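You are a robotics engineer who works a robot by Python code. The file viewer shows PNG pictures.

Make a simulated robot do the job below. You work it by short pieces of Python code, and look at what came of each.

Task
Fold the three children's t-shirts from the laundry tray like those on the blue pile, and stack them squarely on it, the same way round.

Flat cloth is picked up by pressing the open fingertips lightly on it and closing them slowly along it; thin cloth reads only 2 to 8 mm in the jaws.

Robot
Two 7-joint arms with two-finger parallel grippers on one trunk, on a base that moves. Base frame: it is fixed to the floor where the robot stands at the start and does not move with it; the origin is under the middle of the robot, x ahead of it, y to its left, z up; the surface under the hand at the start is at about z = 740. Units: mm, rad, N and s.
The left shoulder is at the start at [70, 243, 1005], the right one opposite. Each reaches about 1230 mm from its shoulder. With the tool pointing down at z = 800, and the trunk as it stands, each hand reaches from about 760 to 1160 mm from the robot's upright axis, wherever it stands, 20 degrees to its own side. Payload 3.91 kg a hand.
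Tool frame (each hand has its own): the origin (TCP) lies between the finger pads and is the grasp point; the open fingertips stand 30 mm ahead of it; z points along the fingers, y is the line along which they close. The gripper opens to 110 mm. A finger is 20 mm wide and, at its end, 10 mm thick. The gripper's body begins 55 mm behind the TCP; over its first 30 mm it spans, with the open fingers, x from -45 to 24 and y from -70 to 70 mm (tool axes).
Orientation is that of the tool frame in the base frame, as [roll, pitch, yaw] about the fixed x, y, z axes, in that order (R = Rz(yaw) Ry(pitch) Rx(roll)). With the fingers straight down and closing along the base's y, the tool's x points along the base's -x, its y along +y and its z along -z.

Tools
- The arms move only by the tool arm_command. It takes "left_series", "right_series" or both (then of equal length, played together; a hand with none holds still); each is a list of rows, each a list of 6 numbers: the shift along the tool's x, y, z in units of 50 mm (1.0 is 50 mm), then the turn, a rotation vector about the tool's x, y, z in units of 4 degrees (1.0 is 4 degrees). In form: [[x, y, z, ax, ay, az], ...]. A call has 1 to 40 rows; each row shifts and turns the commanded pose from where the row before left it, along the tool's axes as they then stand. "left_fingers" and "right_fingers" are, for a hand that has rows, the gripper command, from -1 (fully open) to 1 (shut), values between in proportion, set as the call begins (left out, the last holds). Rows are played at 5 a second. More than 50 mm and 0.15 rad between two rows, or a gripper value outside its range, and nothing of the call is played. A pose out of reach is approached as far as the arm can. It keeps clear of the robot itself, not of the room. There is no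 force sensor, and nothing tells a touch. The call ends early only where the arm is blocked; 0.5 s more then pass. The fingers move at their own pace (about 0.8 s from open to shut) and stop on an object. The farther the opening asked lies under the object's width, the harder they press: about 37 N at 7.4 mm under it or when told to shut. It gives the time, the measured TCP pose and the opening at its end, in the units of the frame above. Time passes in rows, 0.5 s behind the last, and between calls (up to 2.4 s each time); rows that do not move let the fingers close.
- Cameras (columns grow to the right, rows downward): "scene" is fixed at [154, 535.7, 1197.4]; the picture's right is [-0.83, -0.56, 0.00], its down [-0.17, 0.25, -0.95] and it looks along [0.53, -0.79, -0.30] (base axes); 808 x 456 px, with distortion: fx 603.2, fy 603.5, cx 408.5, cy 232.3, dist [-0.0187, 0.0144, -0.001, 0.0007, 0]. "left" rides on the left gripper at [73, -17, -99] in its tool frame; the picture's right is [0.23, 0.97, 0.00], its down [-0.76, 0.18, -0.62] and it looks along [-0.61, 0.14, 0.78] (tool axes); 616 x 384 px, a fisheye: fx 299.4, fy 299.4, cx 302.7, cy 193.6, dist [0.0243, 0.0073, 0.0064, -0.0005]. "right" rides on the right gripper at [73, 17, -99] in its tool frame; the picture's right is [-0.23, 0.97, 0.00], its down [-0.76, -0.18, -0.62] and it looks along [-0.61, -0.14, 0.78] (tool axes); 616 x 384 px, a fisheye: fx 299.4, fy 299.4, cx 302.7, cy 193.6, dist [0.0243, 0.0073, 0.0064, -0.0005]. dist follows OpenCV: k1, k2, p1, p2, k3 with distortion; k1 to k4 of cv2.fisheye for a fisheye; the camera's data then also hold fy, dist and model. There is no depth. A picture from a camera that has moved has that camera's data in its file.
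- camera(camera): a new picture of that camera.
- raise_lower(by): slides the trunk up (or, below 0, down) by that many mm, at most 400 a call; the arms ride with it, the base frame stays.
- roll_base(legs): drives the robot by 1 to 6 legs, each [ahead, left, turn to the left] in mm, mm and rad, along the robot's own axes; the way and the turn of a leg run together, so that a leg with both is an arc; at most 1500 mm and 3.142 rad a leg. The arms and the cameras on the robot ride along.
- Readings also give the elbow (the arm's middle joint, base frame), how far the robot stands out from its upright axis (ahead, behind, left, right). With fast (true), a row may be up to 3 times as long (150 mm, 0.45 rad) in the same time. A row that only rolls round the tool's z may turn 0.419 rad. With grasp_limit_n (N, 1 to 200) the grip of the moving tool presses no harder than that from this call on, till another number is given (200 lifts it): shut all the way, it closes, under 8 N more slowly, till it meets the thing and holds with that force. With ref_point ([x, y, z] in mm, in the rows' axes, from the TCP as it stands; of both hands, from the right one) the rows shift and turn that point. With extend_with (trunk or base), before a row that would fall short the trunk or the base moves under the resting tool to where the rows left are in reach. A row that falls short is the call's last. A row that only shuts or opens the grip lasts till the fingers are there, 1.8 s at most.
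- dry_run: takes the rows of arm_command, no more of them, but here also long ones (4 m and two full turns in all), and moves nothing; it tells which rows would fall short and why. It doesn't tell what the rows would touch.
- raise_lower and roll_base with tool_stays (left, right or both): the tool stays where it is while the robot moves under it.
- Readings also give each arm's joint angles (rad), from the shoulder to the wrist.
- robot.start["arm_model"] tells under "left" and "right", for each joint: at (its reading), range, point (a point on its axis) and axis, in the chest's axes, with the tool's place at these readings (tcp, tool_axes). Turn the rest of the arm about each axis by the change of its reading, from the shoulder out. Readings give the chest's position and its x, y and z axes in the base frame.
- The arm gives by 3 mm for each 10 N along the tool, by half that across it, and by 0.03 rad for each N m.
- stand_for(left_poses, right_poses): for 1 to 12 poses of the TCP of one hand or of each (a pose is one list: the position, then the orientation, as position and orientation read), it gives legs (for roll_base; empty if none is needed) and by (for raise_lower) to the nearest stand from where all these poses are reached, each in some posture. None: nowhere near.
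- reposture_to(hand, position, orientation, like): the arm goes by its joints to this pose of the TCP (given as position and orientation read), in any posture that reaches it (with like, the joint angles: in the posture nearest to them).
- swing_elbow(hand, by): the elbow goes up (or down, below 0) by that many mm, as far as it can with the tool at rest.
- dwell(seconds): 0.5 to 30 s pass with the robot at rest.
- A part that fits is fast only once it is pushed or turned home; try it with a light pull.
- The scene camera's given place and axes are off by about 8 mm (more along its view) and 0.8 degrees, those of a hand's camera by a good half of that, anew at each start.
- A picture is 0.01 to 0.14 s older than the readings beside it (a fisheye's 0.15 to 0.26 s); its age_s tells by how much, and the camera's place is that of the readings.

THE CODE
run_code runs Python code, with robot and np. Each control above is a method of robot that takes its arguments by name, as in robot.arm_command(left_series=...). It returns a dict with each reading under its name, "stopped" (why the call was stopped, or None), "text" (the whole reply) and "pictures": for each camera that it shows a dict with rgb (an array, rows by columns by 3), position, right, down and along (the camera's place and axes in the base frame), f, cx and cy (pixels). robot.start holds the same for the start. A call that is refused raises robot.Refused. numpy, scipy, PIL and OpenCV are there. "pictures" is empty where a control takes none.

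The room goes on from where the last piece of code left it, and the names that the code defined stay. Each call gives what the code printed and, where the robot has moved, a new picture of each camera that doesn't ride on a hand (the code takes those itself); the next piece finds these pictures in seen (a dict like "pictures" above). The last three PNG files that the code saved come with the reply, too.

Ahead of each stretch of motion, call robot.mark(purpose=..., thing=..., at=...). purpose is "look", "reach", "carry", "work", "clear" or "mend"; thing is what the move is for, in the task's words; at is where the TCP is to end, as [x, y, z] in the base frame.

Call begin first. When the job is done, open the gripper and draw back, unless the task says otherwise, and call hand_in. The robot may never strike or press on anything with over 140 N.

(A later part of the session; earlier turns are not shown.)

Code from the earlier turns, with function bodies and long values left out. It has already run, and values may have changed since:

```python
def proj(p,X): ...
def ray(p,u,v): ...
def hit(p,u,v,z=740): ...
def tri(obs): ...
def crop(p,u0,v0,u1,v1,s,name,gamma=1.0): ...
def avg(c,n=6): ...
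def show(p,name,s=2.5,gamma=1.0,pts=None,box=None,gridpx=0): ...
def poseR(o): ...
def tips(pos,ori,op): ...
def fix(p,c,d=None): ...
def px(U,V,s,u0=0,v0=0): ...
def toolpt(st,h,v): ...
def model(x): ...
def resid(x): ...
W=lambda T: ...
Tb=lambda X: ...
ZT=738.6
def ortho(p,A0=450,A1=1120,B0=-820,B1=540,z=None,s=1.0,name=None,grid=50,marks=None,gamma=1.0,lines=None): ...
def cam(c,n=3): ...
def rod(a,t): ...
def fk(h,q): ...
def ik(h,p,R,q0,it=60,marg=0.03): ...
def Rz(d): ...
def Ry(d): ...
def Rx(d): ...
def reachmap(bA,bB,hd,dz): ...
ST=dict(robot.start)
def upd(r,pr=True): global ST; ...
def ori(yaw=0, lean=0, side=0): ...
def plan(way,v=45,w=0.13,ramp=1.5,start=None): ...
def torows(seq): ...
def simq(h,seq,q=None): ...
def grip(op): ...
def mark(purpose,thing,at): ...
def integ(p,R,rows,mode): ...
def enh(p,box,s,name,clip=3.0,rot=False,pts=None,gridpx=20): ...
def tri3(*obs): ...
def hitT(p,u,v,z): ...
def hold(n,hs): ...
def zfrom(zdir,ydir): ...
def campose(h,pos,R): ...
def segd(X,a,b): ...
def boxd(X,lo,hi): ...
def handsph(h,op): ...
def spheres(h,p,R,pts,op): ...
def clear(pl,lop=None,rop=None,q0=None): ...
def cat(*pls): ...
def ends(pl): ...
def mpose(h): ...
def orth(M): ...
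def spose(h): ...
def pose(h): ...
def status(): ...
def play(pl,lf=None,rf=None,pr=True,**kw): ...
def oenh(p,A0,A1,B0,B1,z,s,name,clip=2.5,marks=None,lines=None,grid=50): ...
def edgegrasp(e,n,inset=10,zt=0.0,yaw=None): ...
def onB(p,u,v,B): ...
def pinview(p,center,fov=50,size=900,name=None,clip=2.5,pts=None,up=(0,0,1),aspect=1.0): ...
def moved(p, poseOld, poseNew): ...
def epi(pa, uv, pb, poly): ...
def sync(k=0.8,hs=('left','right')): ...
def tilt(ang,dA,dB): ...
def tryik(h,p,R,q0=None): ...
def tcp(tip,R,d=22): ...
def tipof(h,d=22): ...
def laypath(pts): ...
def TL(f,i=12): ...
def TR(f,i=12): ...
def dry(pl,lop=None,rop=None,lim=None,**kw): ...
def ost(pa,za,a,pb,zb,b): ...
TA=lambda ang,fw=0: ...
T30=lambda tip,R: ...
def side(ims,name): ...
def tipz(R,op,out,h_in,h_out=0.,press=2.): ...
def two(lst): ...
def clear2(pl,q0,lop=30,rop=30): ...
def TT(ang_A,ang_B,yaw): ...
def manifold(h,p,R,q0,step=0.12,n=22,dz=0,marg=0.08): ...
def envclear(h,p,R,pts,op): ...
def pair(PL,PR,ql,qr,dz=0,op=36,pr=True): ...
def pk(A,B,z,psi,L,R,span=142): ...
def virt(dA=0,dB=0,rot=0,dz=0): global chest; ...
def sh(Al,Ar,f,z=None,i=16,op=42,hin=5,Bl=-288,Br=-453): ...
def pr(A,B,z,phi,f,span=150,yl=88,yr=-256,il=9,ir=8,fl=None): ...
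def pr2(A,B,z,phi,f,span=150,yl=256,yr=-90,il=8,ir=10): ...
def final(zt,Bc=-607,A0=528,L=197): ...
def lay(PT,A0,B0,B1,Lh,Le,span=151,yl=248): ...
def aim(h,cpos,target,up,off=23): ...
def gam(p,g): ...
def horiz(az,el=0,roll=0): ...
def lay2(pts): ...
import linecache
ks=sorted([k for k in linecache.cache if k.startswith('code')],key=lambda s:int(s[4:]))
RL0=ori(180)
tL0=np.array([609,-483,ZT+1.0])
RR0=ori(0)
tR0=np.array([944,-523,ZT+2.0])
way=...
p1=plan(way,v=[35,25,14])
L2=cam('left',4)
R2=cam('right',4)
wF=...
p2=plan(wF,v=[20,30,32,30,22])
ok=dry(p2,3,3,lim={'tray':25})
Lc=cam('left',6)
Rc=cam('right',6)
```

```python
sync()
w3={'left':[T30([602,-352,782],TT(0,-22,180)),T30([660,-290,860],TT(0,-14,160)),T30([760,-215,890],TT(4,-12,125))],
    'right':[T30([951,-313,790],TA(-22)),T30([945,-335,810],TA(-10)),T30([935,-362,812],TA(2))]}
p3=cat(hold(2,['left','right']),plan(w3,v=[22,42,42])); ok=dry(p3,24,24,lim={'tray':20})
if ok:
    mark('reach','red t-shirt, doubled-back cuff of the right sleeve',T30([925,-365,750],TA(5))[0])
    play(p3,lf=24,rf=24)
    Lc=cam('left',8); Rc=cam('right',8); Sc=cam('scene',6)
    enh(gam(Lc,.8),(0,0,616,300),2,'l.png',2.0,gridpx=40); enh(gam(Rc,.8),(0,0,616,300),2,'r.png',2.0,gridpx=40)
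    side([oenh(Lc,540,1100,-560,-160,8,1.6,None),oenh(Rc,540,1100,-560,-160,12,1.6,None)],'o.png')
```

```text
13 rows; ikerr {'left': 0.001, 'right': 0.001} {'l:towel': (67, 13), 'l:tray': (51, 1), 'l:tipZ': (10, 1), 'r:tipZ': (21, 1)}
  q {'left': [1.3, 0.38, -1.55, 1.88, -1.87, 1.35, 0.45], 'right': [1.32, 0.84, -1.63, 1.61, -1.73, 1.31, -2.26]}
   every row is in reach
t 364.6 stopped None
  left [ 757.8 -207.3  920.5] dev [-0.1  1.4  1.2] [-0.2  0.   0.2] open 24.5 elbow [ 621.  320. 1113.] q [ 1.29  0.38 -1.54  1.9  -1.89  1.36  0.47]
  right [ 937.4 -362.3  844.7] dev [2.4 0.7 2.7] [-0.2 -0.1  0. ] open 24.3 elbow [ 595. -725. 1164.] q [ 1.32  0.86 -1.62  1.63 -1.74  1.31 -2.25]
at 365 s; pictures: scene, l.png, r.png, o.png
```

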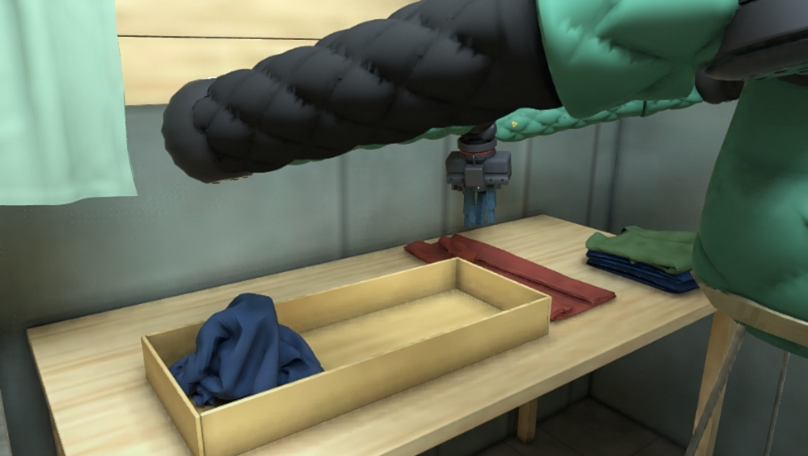

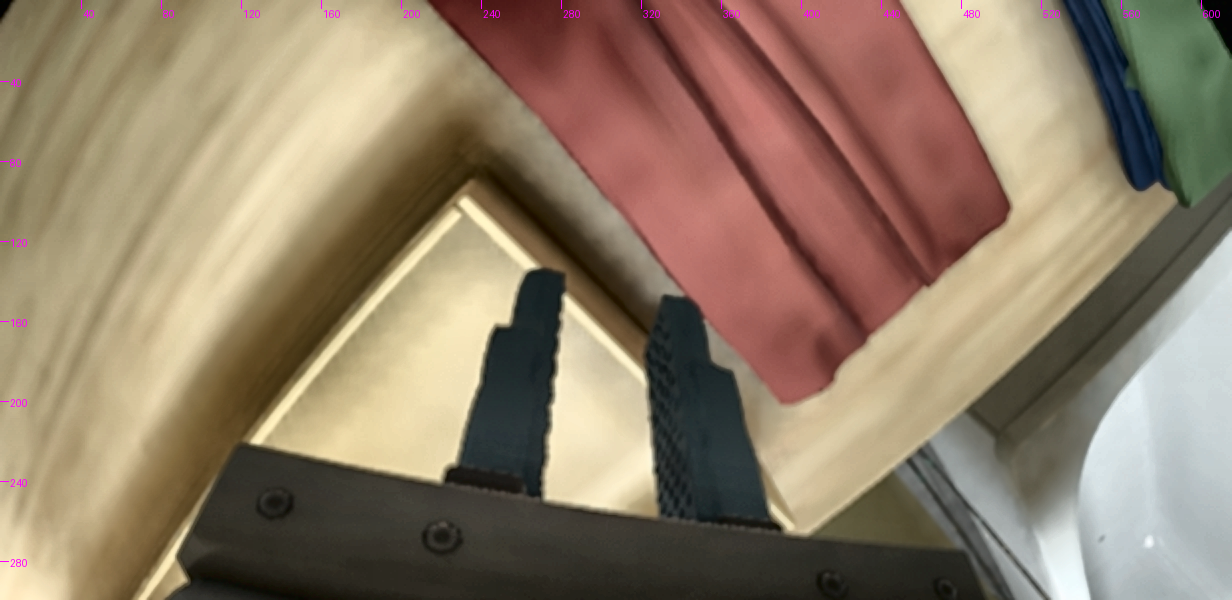

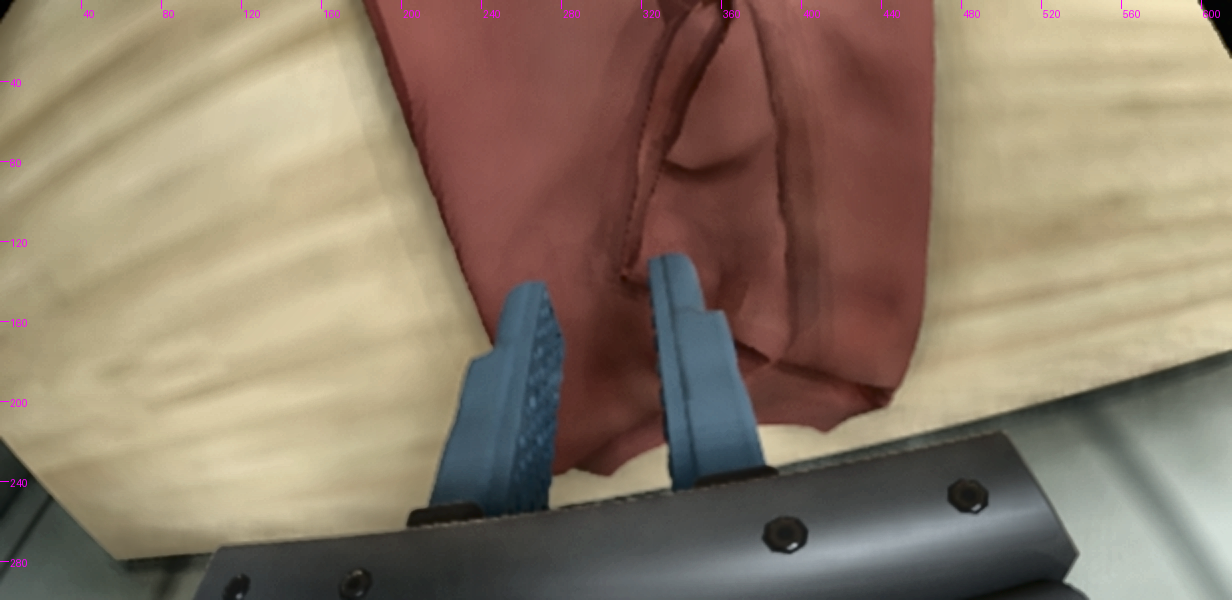

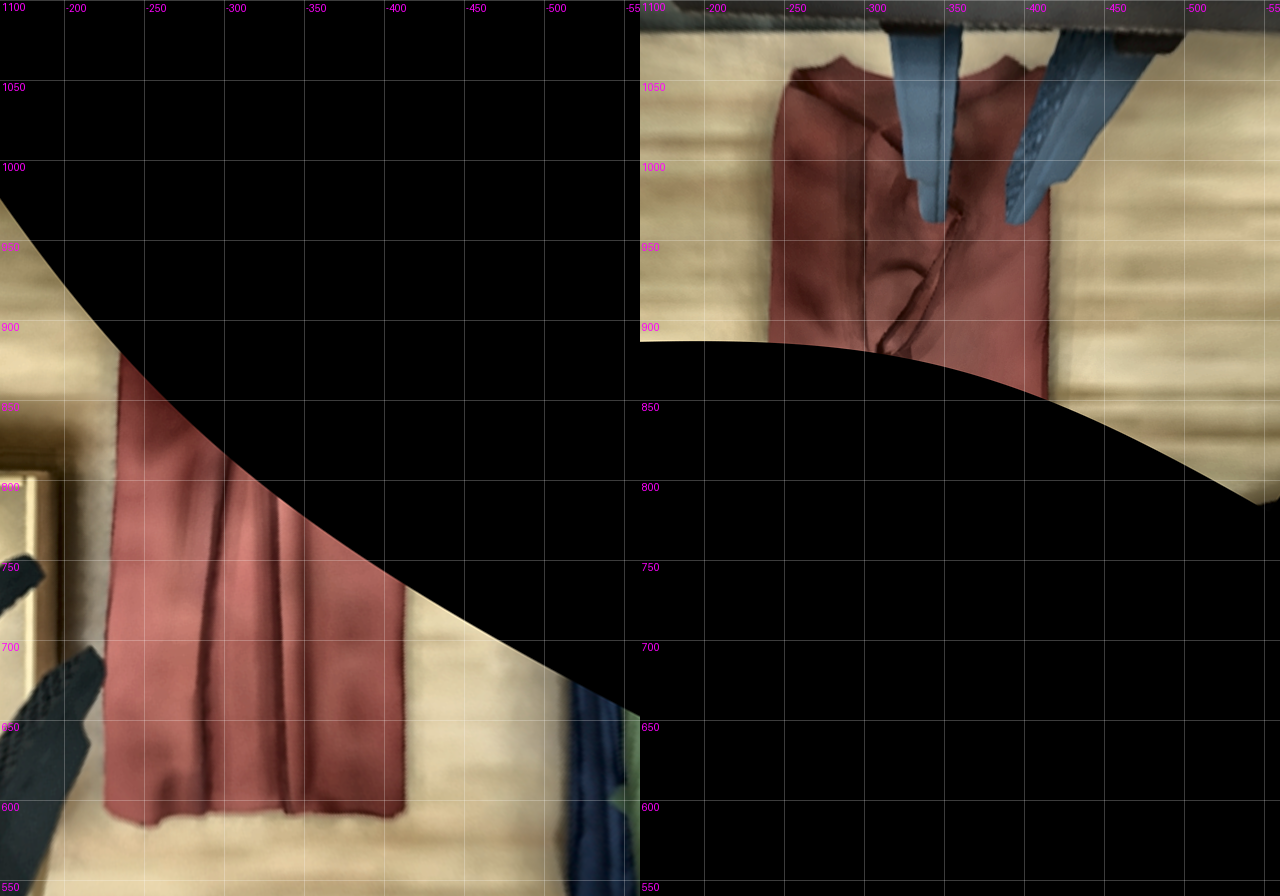

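```python
out=''
for k in ks:
    src=''.join(linecache.cache[k][2])
    if ('play(' in src or 'swing_elbow' in src) and 117<=int(k[4:])<=136:
        s='\n'.join(l for l in src.split('\n') if not any(t in l for t in ['enh(','side([','cam(','ortho(','zoom(','crop(']) )
        out+='##### '+k+'\n'+s[:1300]+'\n'
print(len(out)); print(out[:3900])
OUT=out
```

```text
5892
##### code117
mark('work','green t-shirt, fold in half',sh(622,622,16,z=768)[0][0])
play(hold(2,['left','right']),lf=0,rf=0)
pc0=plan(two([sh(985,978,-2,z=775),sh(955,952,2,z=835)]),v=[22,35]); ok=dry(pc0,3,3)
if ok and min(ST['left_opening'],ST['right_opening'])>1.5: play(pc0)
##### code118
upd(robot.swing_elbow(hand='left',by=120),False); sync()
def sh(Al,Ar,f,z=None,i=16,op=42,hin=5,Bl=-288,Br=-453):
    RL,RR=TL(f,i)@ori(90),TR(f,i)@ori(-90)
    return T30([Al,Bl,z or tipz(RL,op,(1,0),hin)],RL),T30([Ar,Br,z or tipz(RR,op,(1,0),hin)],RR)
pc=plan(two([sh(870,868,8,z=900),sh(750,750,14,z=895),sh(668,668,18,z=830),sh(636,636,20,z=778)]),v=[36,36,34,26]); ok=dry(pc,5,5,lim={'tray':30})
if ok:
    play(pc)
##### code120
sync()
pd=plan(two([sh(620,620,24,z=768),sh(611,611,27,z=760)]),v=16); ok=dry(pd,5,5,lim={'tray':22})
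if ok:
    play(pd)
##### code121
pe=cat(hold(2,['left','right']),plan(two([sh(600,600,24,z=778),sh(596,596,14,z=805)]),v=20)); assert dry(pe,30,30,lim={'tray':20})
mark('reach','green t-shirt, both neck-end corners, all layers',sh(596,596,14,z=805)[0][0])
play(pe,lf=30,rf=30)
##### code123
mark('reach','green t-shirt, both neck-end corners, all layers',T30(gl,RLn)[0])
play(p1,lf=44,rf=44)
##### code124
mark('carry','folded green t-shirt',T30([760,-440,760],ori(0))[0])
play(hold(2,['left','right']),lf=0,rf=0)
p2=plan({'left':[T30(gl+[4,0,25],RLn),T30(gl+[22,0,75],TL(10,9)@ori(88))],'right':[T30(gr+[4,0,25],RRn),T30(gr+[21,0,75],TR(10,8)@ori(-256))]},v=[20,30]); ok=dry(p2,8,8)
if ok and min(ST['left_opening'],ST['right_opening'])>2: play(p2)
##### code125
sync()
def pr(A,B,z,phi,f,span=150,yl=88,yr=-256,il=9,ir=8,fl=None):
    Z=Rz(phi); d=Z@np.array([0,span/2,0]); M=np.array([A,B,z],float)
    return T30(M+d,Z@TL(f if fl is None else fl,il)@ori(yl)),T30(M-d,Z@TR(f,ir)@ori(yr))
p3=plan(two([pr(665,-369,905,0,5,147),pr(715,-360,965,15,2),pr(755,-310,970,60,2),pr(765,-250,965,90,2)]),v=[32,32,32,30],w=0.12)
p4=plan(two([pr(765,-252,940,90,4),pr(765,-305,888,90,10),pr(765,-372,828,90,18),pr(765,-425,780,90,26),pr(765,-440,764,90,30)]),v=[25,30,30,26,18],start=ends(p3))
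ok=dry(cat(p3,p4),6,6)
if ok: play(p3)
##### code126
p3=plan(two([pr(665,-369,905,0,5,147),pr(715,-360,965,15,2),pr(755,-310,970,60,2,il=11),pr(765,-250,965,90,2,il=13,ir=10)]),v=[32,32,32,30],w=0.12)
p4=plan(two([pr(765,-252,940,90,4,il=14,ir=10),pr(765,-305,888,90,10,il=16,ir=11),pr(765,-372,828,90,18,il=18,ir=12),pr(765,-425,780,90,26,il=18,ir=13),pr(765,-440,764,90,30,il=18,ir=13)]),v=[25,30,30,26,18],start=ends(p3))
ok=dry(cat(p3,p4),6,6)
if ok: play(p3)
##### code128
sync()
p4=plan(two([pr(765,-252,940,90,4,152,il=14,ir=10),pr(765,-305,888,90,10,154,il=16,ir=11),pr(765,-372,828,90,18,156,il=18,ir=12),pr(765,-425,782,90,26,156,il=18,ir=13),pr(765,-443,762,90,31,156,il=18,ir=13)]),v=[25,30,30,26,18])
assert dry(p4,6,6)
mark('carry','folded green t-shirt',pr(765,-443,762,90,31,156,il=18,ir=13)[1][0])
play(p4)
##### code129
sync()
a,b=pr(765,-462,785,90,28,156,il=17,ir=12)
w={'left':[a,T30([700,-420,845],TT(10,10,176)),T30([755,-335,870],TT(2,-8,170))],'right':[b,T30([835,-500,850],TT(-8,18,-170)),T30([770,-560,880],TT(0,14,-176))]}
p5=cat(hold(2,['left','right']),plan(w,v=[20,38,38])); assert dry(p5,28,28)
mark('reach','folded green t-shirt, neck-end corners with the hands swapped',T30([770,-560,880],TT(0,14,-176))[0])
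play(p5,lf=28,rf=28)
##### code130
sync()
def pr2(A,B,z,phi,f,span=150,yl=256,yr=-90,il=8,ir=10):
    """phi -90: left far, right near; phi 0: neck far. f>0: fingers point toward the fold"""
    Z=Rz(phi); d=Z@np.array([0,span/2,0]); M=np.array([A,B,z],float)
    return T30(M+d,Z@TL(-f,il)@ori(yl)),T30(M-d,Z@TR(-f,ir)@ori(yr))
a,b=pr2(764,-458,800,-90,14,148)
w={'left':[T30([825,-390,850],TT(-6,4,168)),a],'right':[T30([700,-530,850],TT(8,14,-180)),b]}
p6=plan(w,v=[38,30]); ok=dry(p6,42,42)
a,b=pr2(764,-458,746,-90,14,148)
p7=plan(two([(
at 365 s; pictures: none, as the robot has not moved
```

```python
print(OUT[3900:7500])
print([hitT(Rc,u,v,ZT+4).round(0).tolist() for u,v in((446,200),(413,215),(304,236),(282,235),(463,140),(466,10),(182,2),(245,170))])
print([hitT(Lc,u,v,ZT+3).round(0).tolist() for u,v in((389,200),(504,106),(440,163))])
```

```text
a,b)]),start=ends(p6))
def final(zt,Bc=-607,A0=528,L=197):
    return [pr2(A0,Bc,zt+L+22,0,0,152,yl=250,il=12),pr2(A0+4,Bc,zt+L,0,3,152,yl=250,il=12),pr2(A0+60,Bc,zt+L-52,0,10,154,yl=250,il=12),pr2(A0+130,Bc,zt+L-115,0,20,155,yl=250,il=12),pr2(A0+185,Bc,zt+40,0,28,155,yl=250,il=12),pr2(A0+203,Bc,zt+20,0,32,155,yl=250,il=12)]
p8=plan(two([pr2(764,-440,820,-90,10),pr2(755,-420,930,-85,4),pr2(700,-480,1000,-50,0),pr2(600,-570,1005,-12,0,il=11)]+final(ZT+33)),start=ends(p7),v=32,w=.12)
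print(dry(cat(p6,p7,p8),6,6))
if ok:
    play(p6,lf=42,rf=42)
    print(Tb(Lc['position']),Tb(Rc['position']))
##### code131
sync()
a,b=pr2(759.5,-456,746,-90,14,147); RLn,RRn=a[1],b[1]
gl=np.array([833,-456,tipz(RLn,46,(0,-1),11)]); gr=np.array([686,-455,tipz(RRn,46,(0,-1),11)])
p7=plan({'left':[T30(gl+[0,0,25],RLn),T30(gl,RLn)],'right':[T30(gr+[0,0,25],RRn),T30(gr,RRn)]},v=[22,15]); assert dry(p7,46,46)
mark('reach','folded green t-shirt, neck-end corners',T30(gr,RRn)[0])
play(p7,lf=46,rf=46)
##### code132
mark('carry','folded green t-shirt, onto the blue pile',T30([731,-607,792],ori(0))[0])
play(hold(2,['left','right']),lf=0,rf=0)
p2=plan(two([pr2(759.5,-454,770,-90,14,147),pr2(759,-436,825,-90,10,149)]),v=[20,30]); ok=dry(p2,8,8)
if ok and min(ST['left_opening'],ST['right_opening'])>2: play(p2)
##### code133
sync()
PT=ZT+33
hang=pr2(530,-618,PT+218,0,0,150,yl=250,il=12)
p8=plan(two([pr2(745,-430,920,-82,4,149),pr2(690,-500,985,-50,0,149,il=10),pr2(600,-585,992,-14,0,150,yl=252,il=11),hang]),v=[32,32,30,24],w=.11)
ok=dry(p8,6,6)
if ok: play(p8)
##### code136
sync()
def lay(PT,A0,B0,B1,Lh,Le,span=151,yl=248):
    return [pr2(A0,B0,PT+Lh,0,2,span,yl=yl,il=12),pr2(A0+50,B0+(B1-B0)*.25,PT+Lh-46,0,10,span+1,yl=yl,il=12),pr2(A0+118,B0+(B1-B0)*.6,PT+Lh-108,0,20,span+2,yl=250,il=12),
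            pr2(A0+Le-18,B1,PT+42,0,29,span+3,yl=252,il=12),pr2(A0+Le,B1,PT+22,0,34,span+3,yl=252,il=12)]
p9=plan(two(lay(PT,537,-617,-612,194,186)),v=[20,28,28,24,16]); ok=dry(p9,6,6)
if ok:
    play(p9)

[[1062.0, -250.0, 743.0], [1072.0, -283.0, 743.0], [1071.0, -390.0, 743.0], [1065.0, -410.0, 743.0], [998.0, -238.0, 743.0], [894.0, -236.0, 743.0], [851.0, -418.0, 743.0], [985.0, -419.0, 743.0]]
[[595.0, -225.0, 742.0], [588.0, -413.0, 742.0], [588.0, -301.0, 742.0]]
at 365 s; pictures: none, as the robot has not moved
```

```python
sync()
S=lambda A,f,z=None,Bl=-254,Br=-404,i=16: sh(A,A,f,z,i=i,Bl=Bl,Br=Br)
pa=plan(two([(T30([900,-225,870],TL(10,14)@ori(105)),T30([985,-410,850],TR(10,10)@ori(-50))),S(1040,19,790)]),v=[42,32])
pb1=plan(two([S(1045,21,768),S(1046,21)]),v=[20,14],start=ends(pa))
pb2=plan(two([S(1031,13),S(1016,5),S(1002,-3)]),v=13,start=ends(pb1))
ok=dry(cat(pa,pb1,pb2),42,42)
if ok:
    mark('reach','red t-shirt, shoulder corners',S(1002,-3)[0][0])
    play(pa,lf=42,rf=42)
    Lc=cam('left',6); Rc=cam('right',6)
    enh(gam(Lc,.8),(100,0,516,280),3,'l.png',2.0,gridpx=20,pts=[(1062,-250,ZT+4),(1072,-283,ZT+4),(998,-238,ZT+4)]); enh(gam(Rc,.8),(100,0,516,280),3,'r.png',2.0,gridpx=20,pts=[(1065,-410,ZT+4),(1071,-390,ZT+4),(985,-419,ZT+4)])
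```

```text
23 rows; ikerr {'left': 0.001, 'right': 0.001} {'l:towel': (64, 3), 'l:back': (17, 18), 'l:tipZ': (1, 23), 'l:bodyZ': (59, 18), 'r:back': (17, 18), 'r:tipZ': (1, 23), 'r:bodyZ': (59, 18), 'arms': (17, 23)}
  q {'left': [1.21, 0.04, -1.54, 0.92, -1.63, 1.21, -0.82], 'right': [1.16, 0.8, -1.48, 1.28, -1.51, 1.19, -1.07]}
   every row is in reach
t 367.9 stopped None
  left [1030.1 -247.   815.9] dev [-0.2 -1.1 -1.3] [ 0.1  0.  -0.1] open 42.6 elbow [ 656.  197. 1098.] q [ 1.28  0.14 -1.61  1.18 -1.96  0.97 -0.54]
  right [1030.9 -410.3  816.3] dev [ 0.6  1.9 -0.9] [ 0.1  0.1 -0.1] open 42.3 elbow [ 563. -743. 1120.] q [ 1.18  0.9  -1.48  1.49 -1.8   0.91 -0.87]
at 368 s; pictures: scene, l.png, r.png
```

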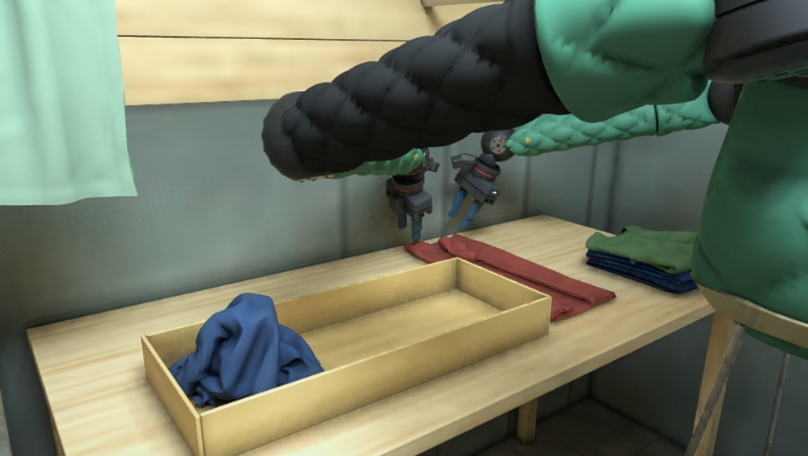

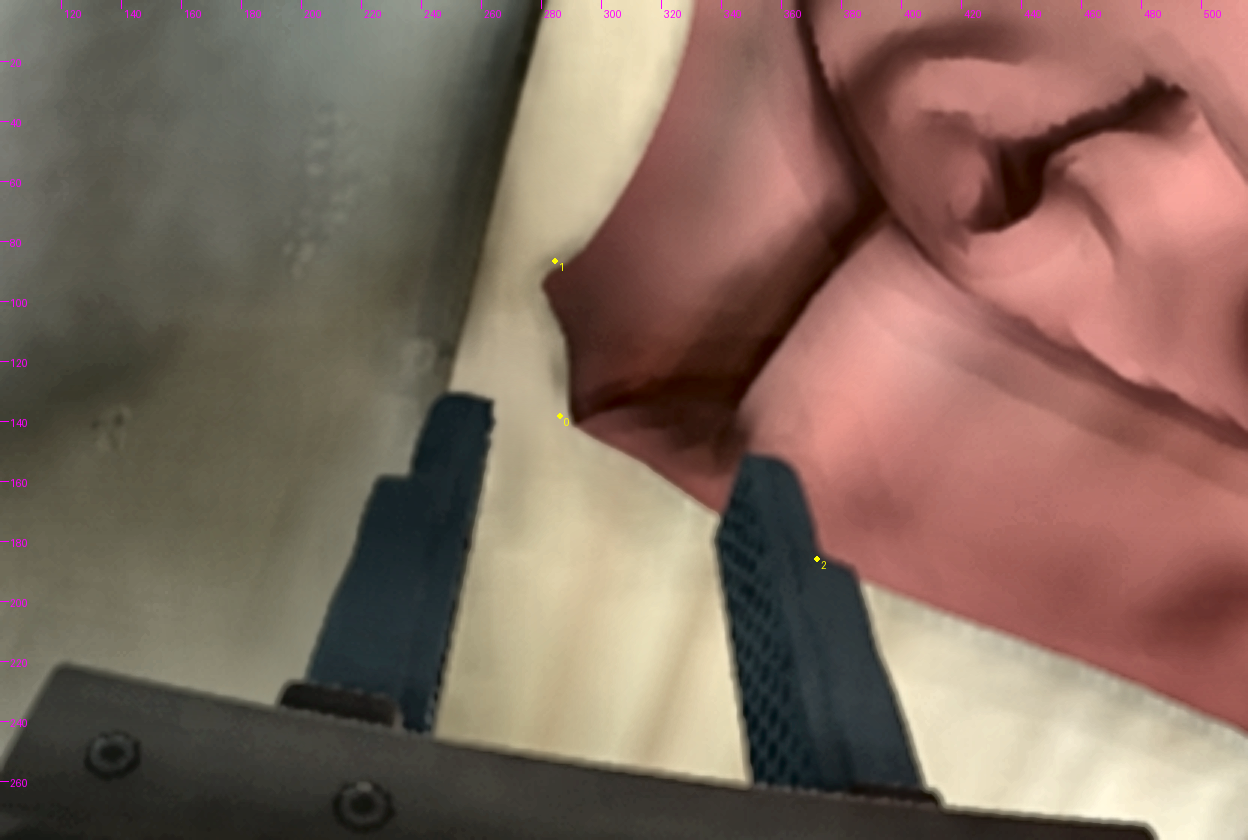

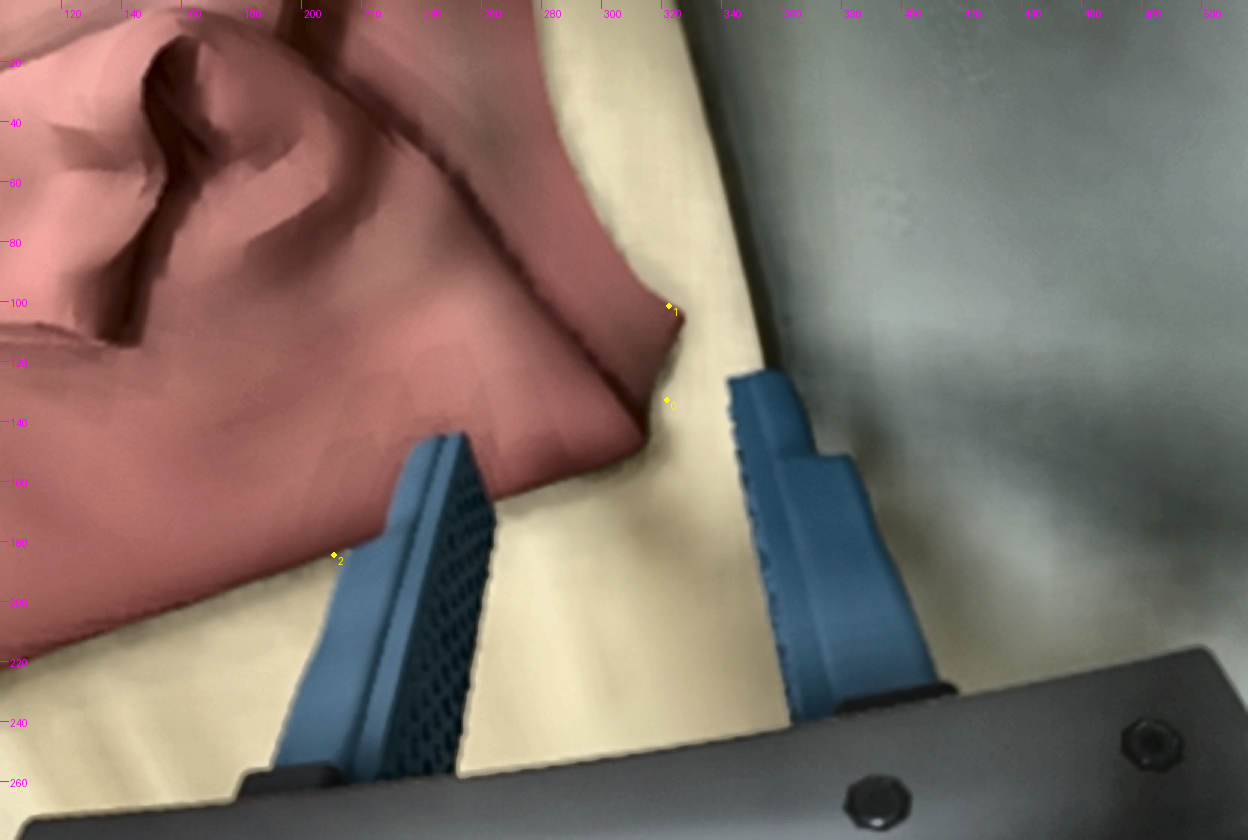

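```python
print('tip',tri3((Lc,492,31),(Rc,143,114)))
print('loop',tri3((Lc,424,75),(Rc,163,13)))
print('loop top',tri3((Lc,432,48),(Rc,149,30)))
for z in(3,8):
    print(z,'L',[hitT(Lc,u,v,ZT+z).round(0).tolist() for u,v in((291,141),(281,94),(339,170),(386,192),(515,243),(348,135))])
    print(z,'R',[hitT(Rc,u,v,ZT+z).round(0).tolist() for u,v in((315,147),(328,105),(265,166),(214,182),(101,218))])
Sc=cam('scene',10); enh(Sc,(390,215,510,275),10,'s.png',3,gridpx=10)
```

```text
tip (array([ 955.9, -360.9,  734. ]), array([1.3, 1.3]))
loop (array([ 992.5, -313.2,  764.8]), array([0.6, 0.6]))
loop top (array([ 990.4, -325.3,  784.6]), array([3.7, 3.7]))
3 L [[1059.0, -249.0, 742.0], [1073.0, -278.0, 742.0], [1022.0, -241.0, 742.0], [988.0, -237.0, 742.0], [884.0, -235.0, 742.0], [1023.0, -265.0, 742.0]]
3 R [[1058.0, -418.0, 742.0], [1074.0, -393.0, 742.0], [1022.0, -420.0, 742.0], [987.0, -418.0, 742.0], [902.0, -414.0, 742.0]]
8 L [[1057.0, -250.0, 747.0], [1072.0, -278.0, 747.0], [1022.0, -242.0, 747.0], [988.0, -238.0, 747.0], [887.0, -237.0, 747.0], [1023.0, -265.0, 747.0]]
8 R [[1057.0, -417.0, 747.0], [1073.0, -393.0, 747.0], [1022.0, -418.0, 747.0], [988.0, -417.0, 747.0], [905.0, -413.0, 747.0]]
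at 368 s; pictures: s.png
```

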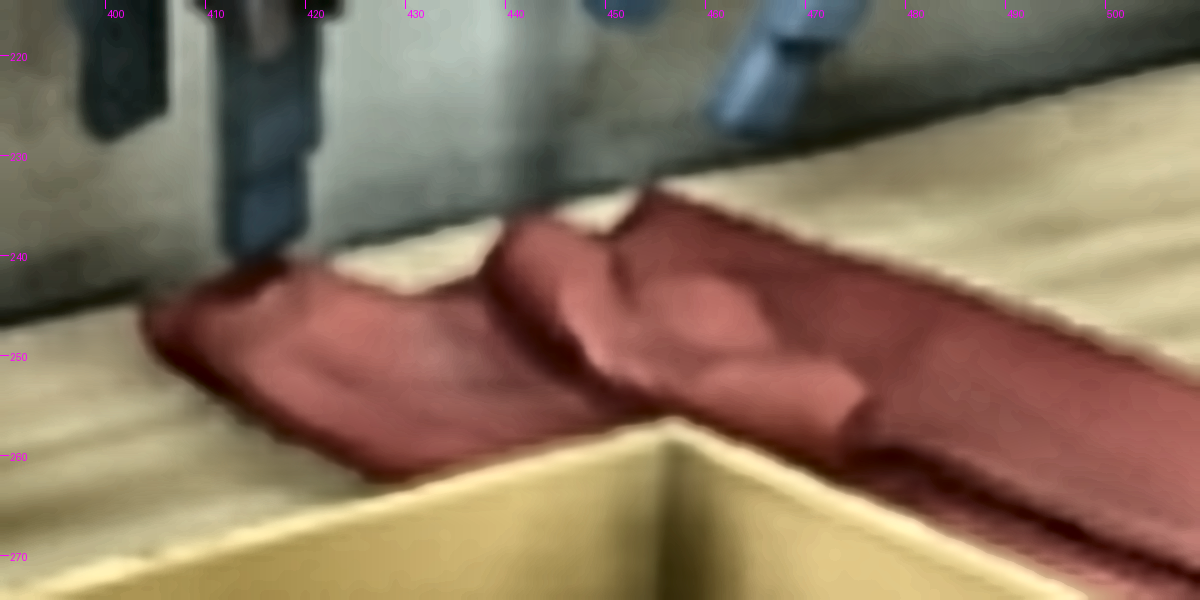

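```python
for z in(10,16): print(z,hitT(Lc,492,31,ZT+z).round(0),hitT(Rc,143,114,ZT+z).round(0))
LT0,RT0=Lc,Rc
sync()
w={'left':[T30([1005,-285,812],TT(9,-8,130)),T30([964,-345,795],TT(0,-3,178))],
   'right':[T30([1034,-450,802],TR(19,18)@ori(-90)),T30([1030,-490,808],TR(19,20)@ori(-90))]}
p=plan(w,v=34); ok=dry(p,28,42)
if ok:
    mark('mend','red t-shirt, doubled-back cuff of the right sleeve',T30([962,-352,746],ori(178))[0])
    play(p,lf=28)
    Lc=cam('left',8); Rc=cam('right',8)
    enh(gam(Lc,.8),(160,0,460,240),4,'l.png',2.5,gridpx=20); enh(gam(Rc,.8),(0,0,400,240),3,'r.png',2.0,gridpx=20)
    oenh(Lc,840,1060,-440,-220,14,4,'o.png',grid=20)
```

```text
10 [ 959. -356.  749.] [ 961. -362.  749.]
16 [ 960. -354.  755.] [ 963. -362.  755.]
14 rows; ikerr {'left': 0.001, 'right': 0.001} {'l:back': (17, 10), 'l:tipZ': (45, 1), 'r:back': (20, 1), 'r:tipZ': (42, 1), 'arms': (18, 1)}
  q {'left': [1.24, -0.11, -1.5, 0.96, -1.87, 1.42, 0.94], 'right': [1.15, 1.01, -1.43, 1.45, -1.62, 0.88, -1.09]}
   every row is in reach
t 372.0 stopped None
  left [ 965.2 -343.1  825.8] dev [1.2 0.3 0.8] [ 0. -0. -0.] open 28.5 elbow [ 659.   70. 1086.] q [ 1.25 -0.09 -1.51  1.   -1.87  1.42  0.97]
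  right [1022.1 -500.4  835.8] dev [ 1.7 -0.3  1.2] [ 0.1 -0.  -0.1] open 42.3 elbow [ 518. -786. 1133.] q [ 1.15  1.02 -1.41  1.48 -1.63  0.88 -1.08]
at 372 s; pictures: scene, l.png, r.png, o.png
```

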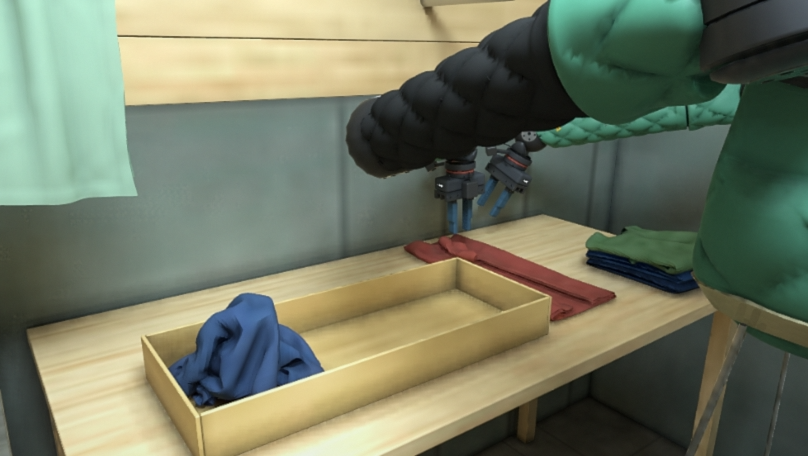

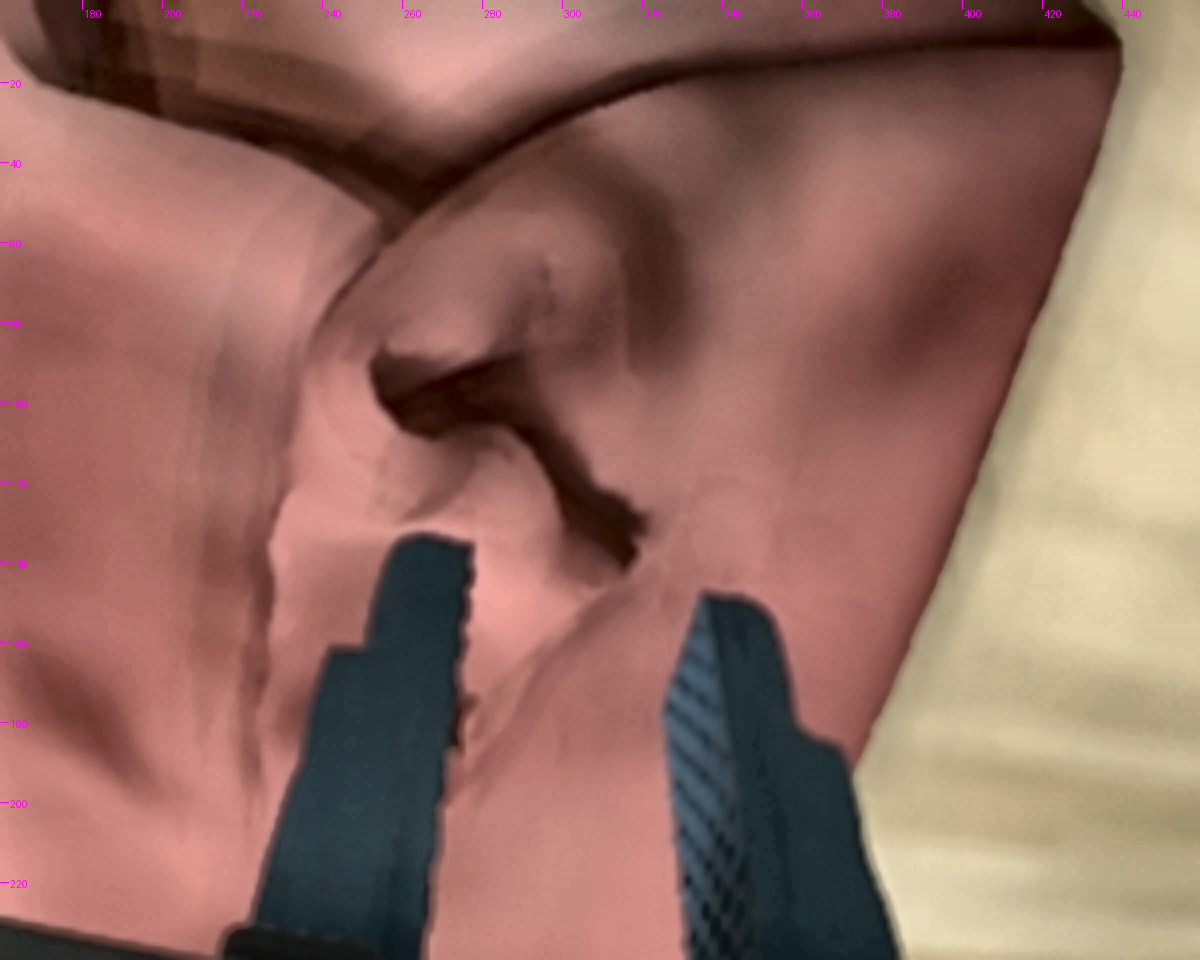

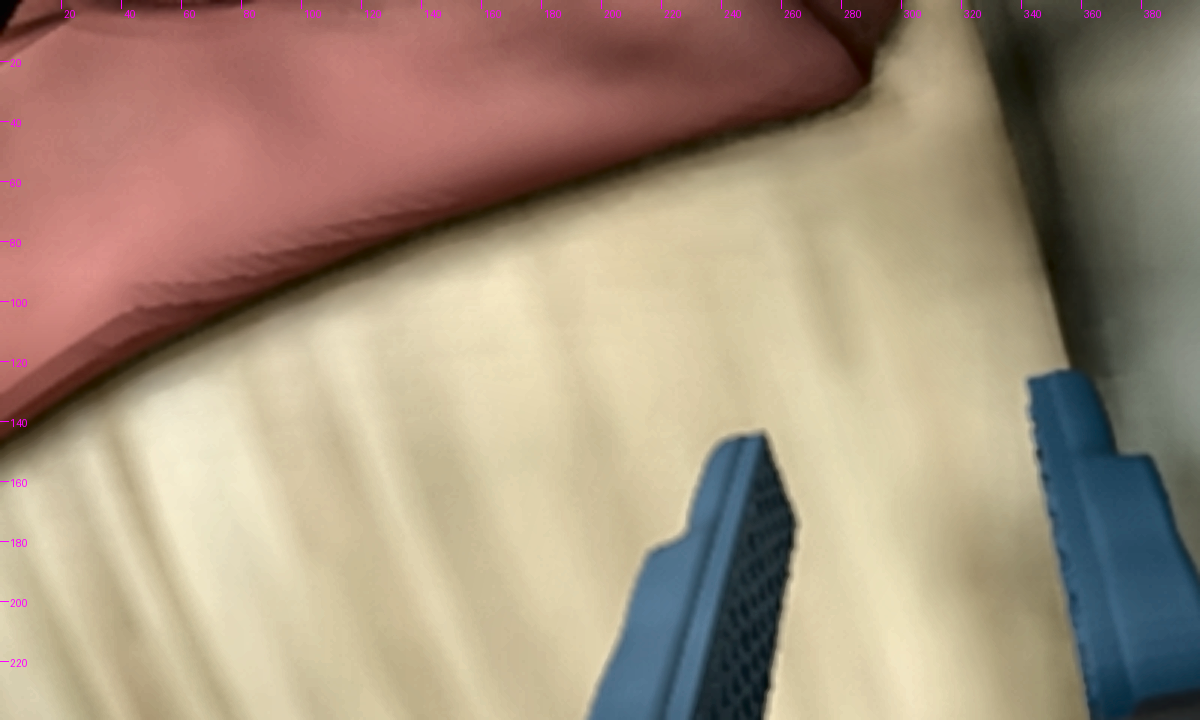

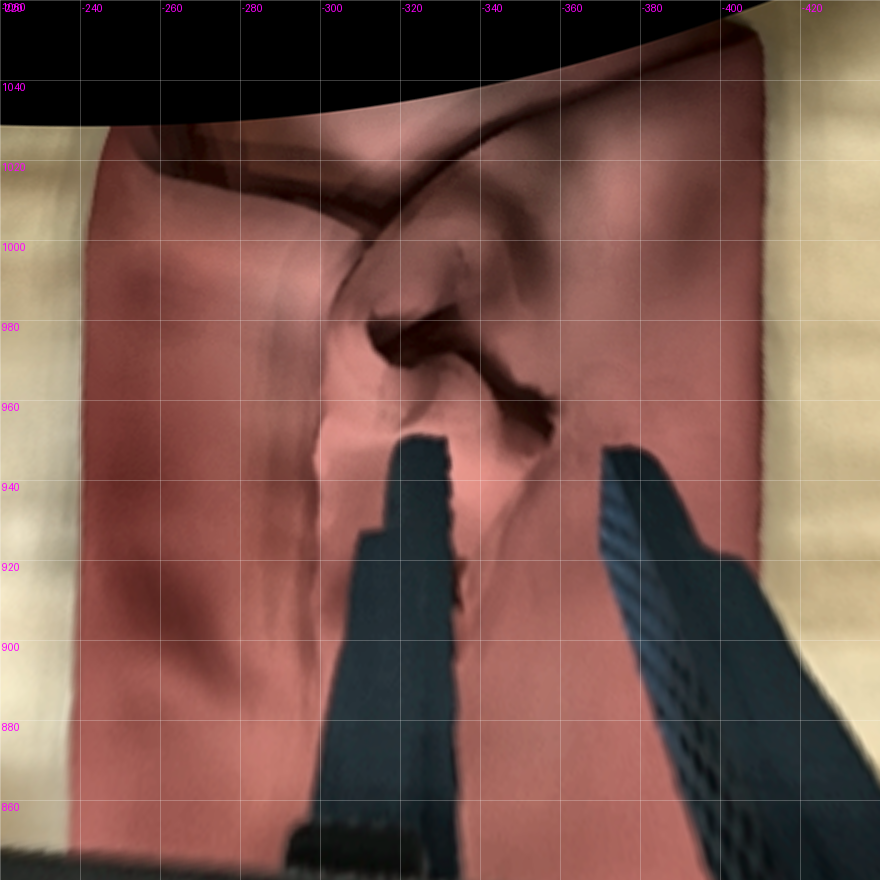

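```python
print(tri3((Lc,318,140),(LT0,492,31),(RT0,143,114)), tri3((Lc,318,140),(LT0,492,31)), tri3((Lc,318,140),(RT0,143,114)),tri3((Lc,317,142),(LT0,484,25)))
print([hitT(Lc,318,140,ZT+z).round(0).tolist() for z in(6,12,18)])
sync(hs=('left',))
Rg=ori(178); g=np.array([954,-349,ZT+8.])
p=plan({'left':[T30([956,-348,768],Rg),T30(g,Rg)]},v=[22,14]); assert dry(p,28,42)
play(p)
L1=cam('left',6); enh(gam(L1,.8),(200,40,400,240),4,'l.png',2.5)
```

```text
(array([ 958. , -358.2,  752.3]), array([5.9, 3.5, 5.5])) (array([ 962.8, -351.7,  770.1]), array([3.2, 3.2])) (array([ 961.9, -358.9,  764.4]), array([5.1, 5.1])) (array([ 972.7, -346.7,  790.6]), array([3.8, 3.8]))
[[947.0, -360.0, 745.0], [951.0, -359.0, 751.0], [954.0, -357.0, 757.0]]
5 rows; ikerr {'left': 0.0, 'right': 0.001} {'l:back': (27, 1), 'l:tipZ': (8, 5), 'arms': (33, 5)}
  q {'left': [1.2, -0.14, -1.55, 0.9, -1.9, 1.4, 0.94]}
   every row is in reach
t 373.5 stopped None
  left [ 955.9 -349.4  778.4] dev [ 1.9 -0.4  1.8] [-0.1 -0.2  0. ] open 28.5 elbow [ 647.   50. 1068.] q [ 1.21 -0.13 -1.56  0.94 -1.9   1.4   0.96]
  right [1022.  -500.3  836. ] dev [ 1.5 -0.3  1.4] [ 0.1 -0.  -0.1] open 42.3 elbow [ 520. -785. 1132.] q [ 1.15  1.02 -1.41  1.48 -1.63  0.88 -1.08]
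at 374 s; pictures: scene, l.png
```

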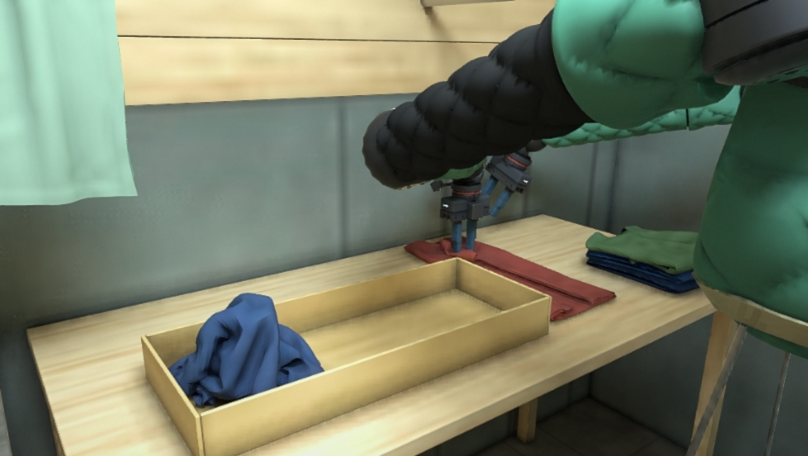

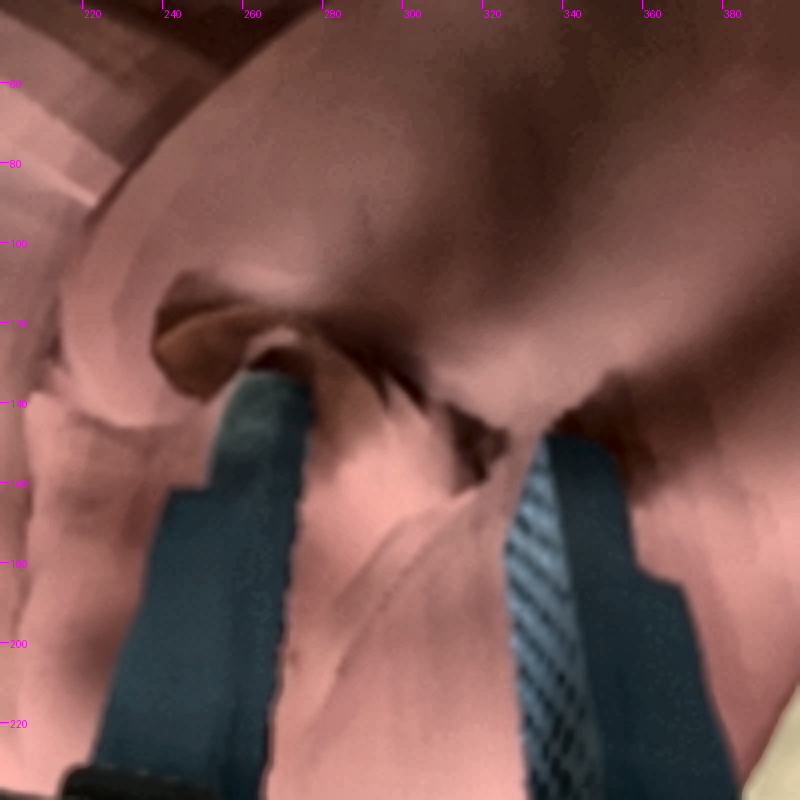

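```python
a=T30(g+[0,0,3],Rg)
play({'left':[pose('left'),a,a]},lf=0)
L2=cam('left',4)
if ST['left_opening']>1.2:
    p=plan({'left':[T30([953,-343,765],TT(0,2,178)),T30([947,-320,783],TT(0,7,180))]},v=18); assert dry(p,3,42); play(p)
L3=cam('left',6)
side([enh(gam(L2,.8),(200,40,400,240),3,None,2.5),enh(gam(L3,.8),(150,0,450,240),2.5,None,2.5)],'l.png')
Sc=cam('scene',10); enh(Sc,(390,215,510,275),10,'s.png',3,gridpx=10)
```

```text
t 374.5 stopped None
  left [ 955.5 -348.6  778.7] dev [ 1.5  0.4 -0.9] [-0.1 -0.3 -0. ] open 3.0 elbow [ 652.   54. 1070.] q [ 1.22 -0.12 -1.56  0.95 -1.9   1.4   0.97]
  right [1022.1 -500.4  835.8] dev [ 1.7 -0.3  1.2] [ 0.1 -0.  -0.1] open 42.3 elbow [ 520. -785. 1132.] q [ 1.15  1.02 -1.41  1.48 -1.63  0.88 -1.08]
4 rows; ikerr {'left': 0.001, 'right': 0.001} {'l:back': (35, 1), 'l:tipZ': (18, 1), 'arms': (33, 1)}
  q {'left': [1.26, -0.11, -1.59, 0.99, -1.91, 1.52, 1.03]}
   every row is in reach
t 375.7 stopped None
  left [ 947.8 -324.2  813.6] dev [ 0.8 -0.5  0.8] [ 0.  -0.  -0.4] open 3.0 elbow [ 659.   65. 1095.] q [ 1.27 -0.1  -1.59  1.02 -1.91  1.52  1.05]
  right [1022.1 -500.4  835.9] dev [ 1.7 -0.3  1.3] [ 0.1 -0.  -0.1] open 42.3 elbow [ 520. -785. 1132.] q [ 1.15  1.02 -1.41  1.48 -1.63  0.88 -1.08]
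at 376 s; pictures: scene, l.png, s.png
```

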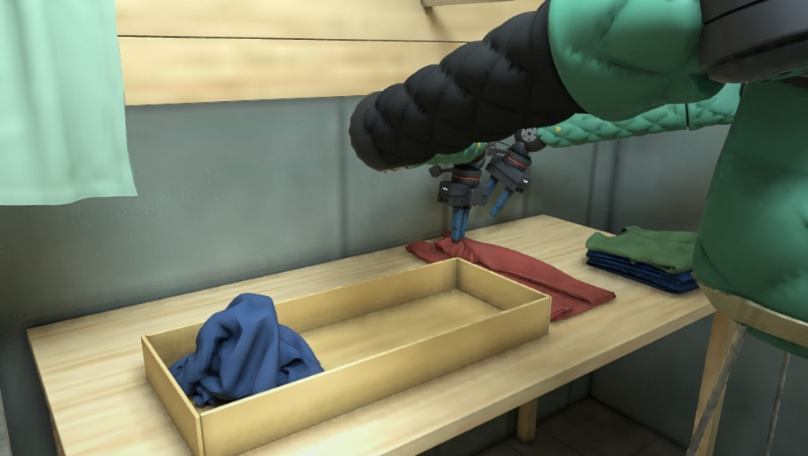

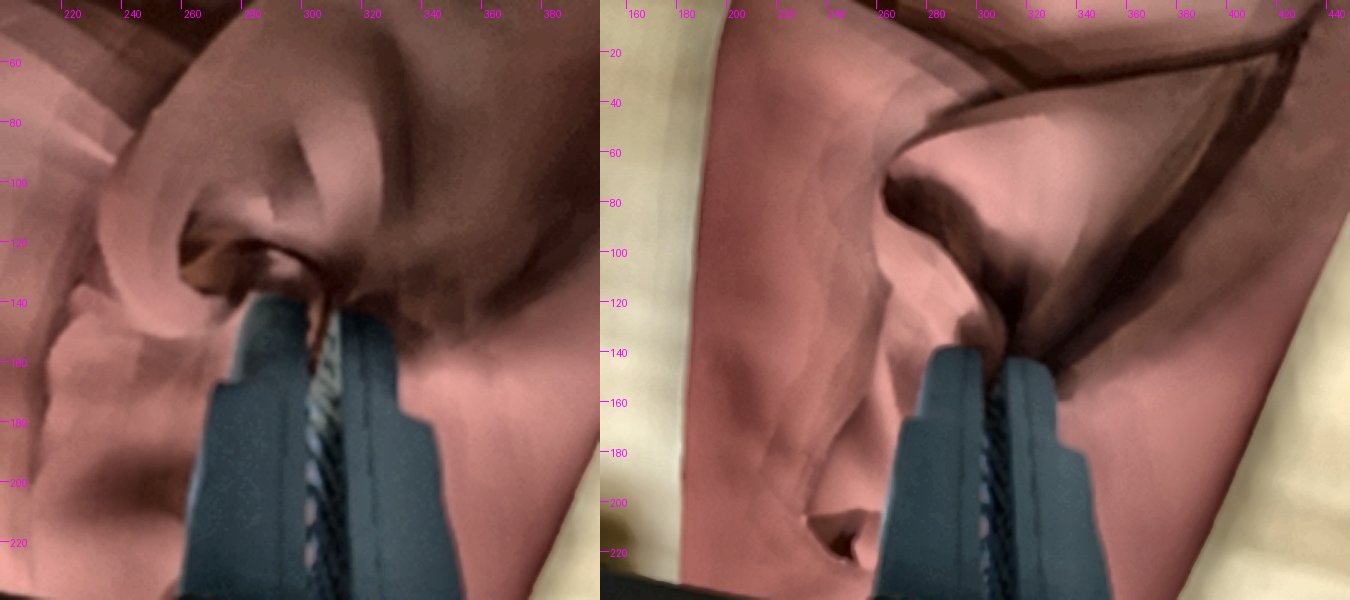

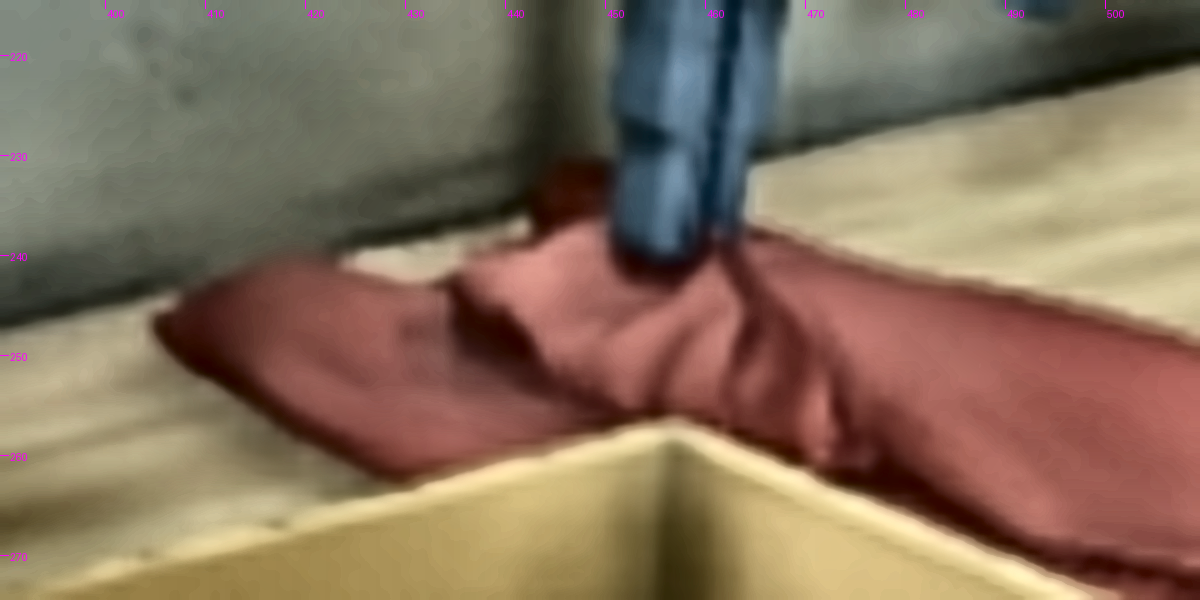

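```python
sync(hs=('left',))
p=plan({'left':[T30([952,-348,768],TT(0,2,179)),T30([955,-370,753],TT(0,-2,178))]},v=18); assert dry(p,3,42,lim={'arms':10})
mark('mend','red t-shirt, right flap back in place',T30([955,-370,753],ori(178))[0])
play(p)
L3=cam('left',6); enh(gam(L3,.8),(100,0,500,260),3,'l.png',2.5)
oenh(L3,840,1060,-460,-220,7,3,'o.png',grid=20)
Sc=cam('scene',10); enh(Sc,(390,215,630,325),5,'s.png',3,gridpx=10)
```

```text
5 rows; ikerr {'left': 0.001, 'right': 0.001} {'l:back': (34, 5), 'l:tipZ': (14, 5), 'arms': (21, 5)}
  q {'left': [1.2, -0.17, -1.54, 0.87, -1.89, 1.38, 0.93]}
   every row is in reach
t 377.5 stopped None
  left [ 956.4 -371.3  782.7] dev [ 1.4 -2.3 -0.3] [ 0.3 -0.1  0.1] open 3.0 elbow [ 650.   33. 1072.] q [ 1.21 -0.16 -1.55  0.91 -1.89  1.38  0.96]
  right [1022.1 -500.2  835.9] dev [ 1.7 -0.1  1.3] [ 0.1 -0.  -0.1] open 42.3 elbow [ 518. -784. 1133.] q [ 1.15  1.02 -1.41  1.48 -1.64  0.88 -1.07]
at 378 s; pictures: scene, l.png, o.png, s.png
```

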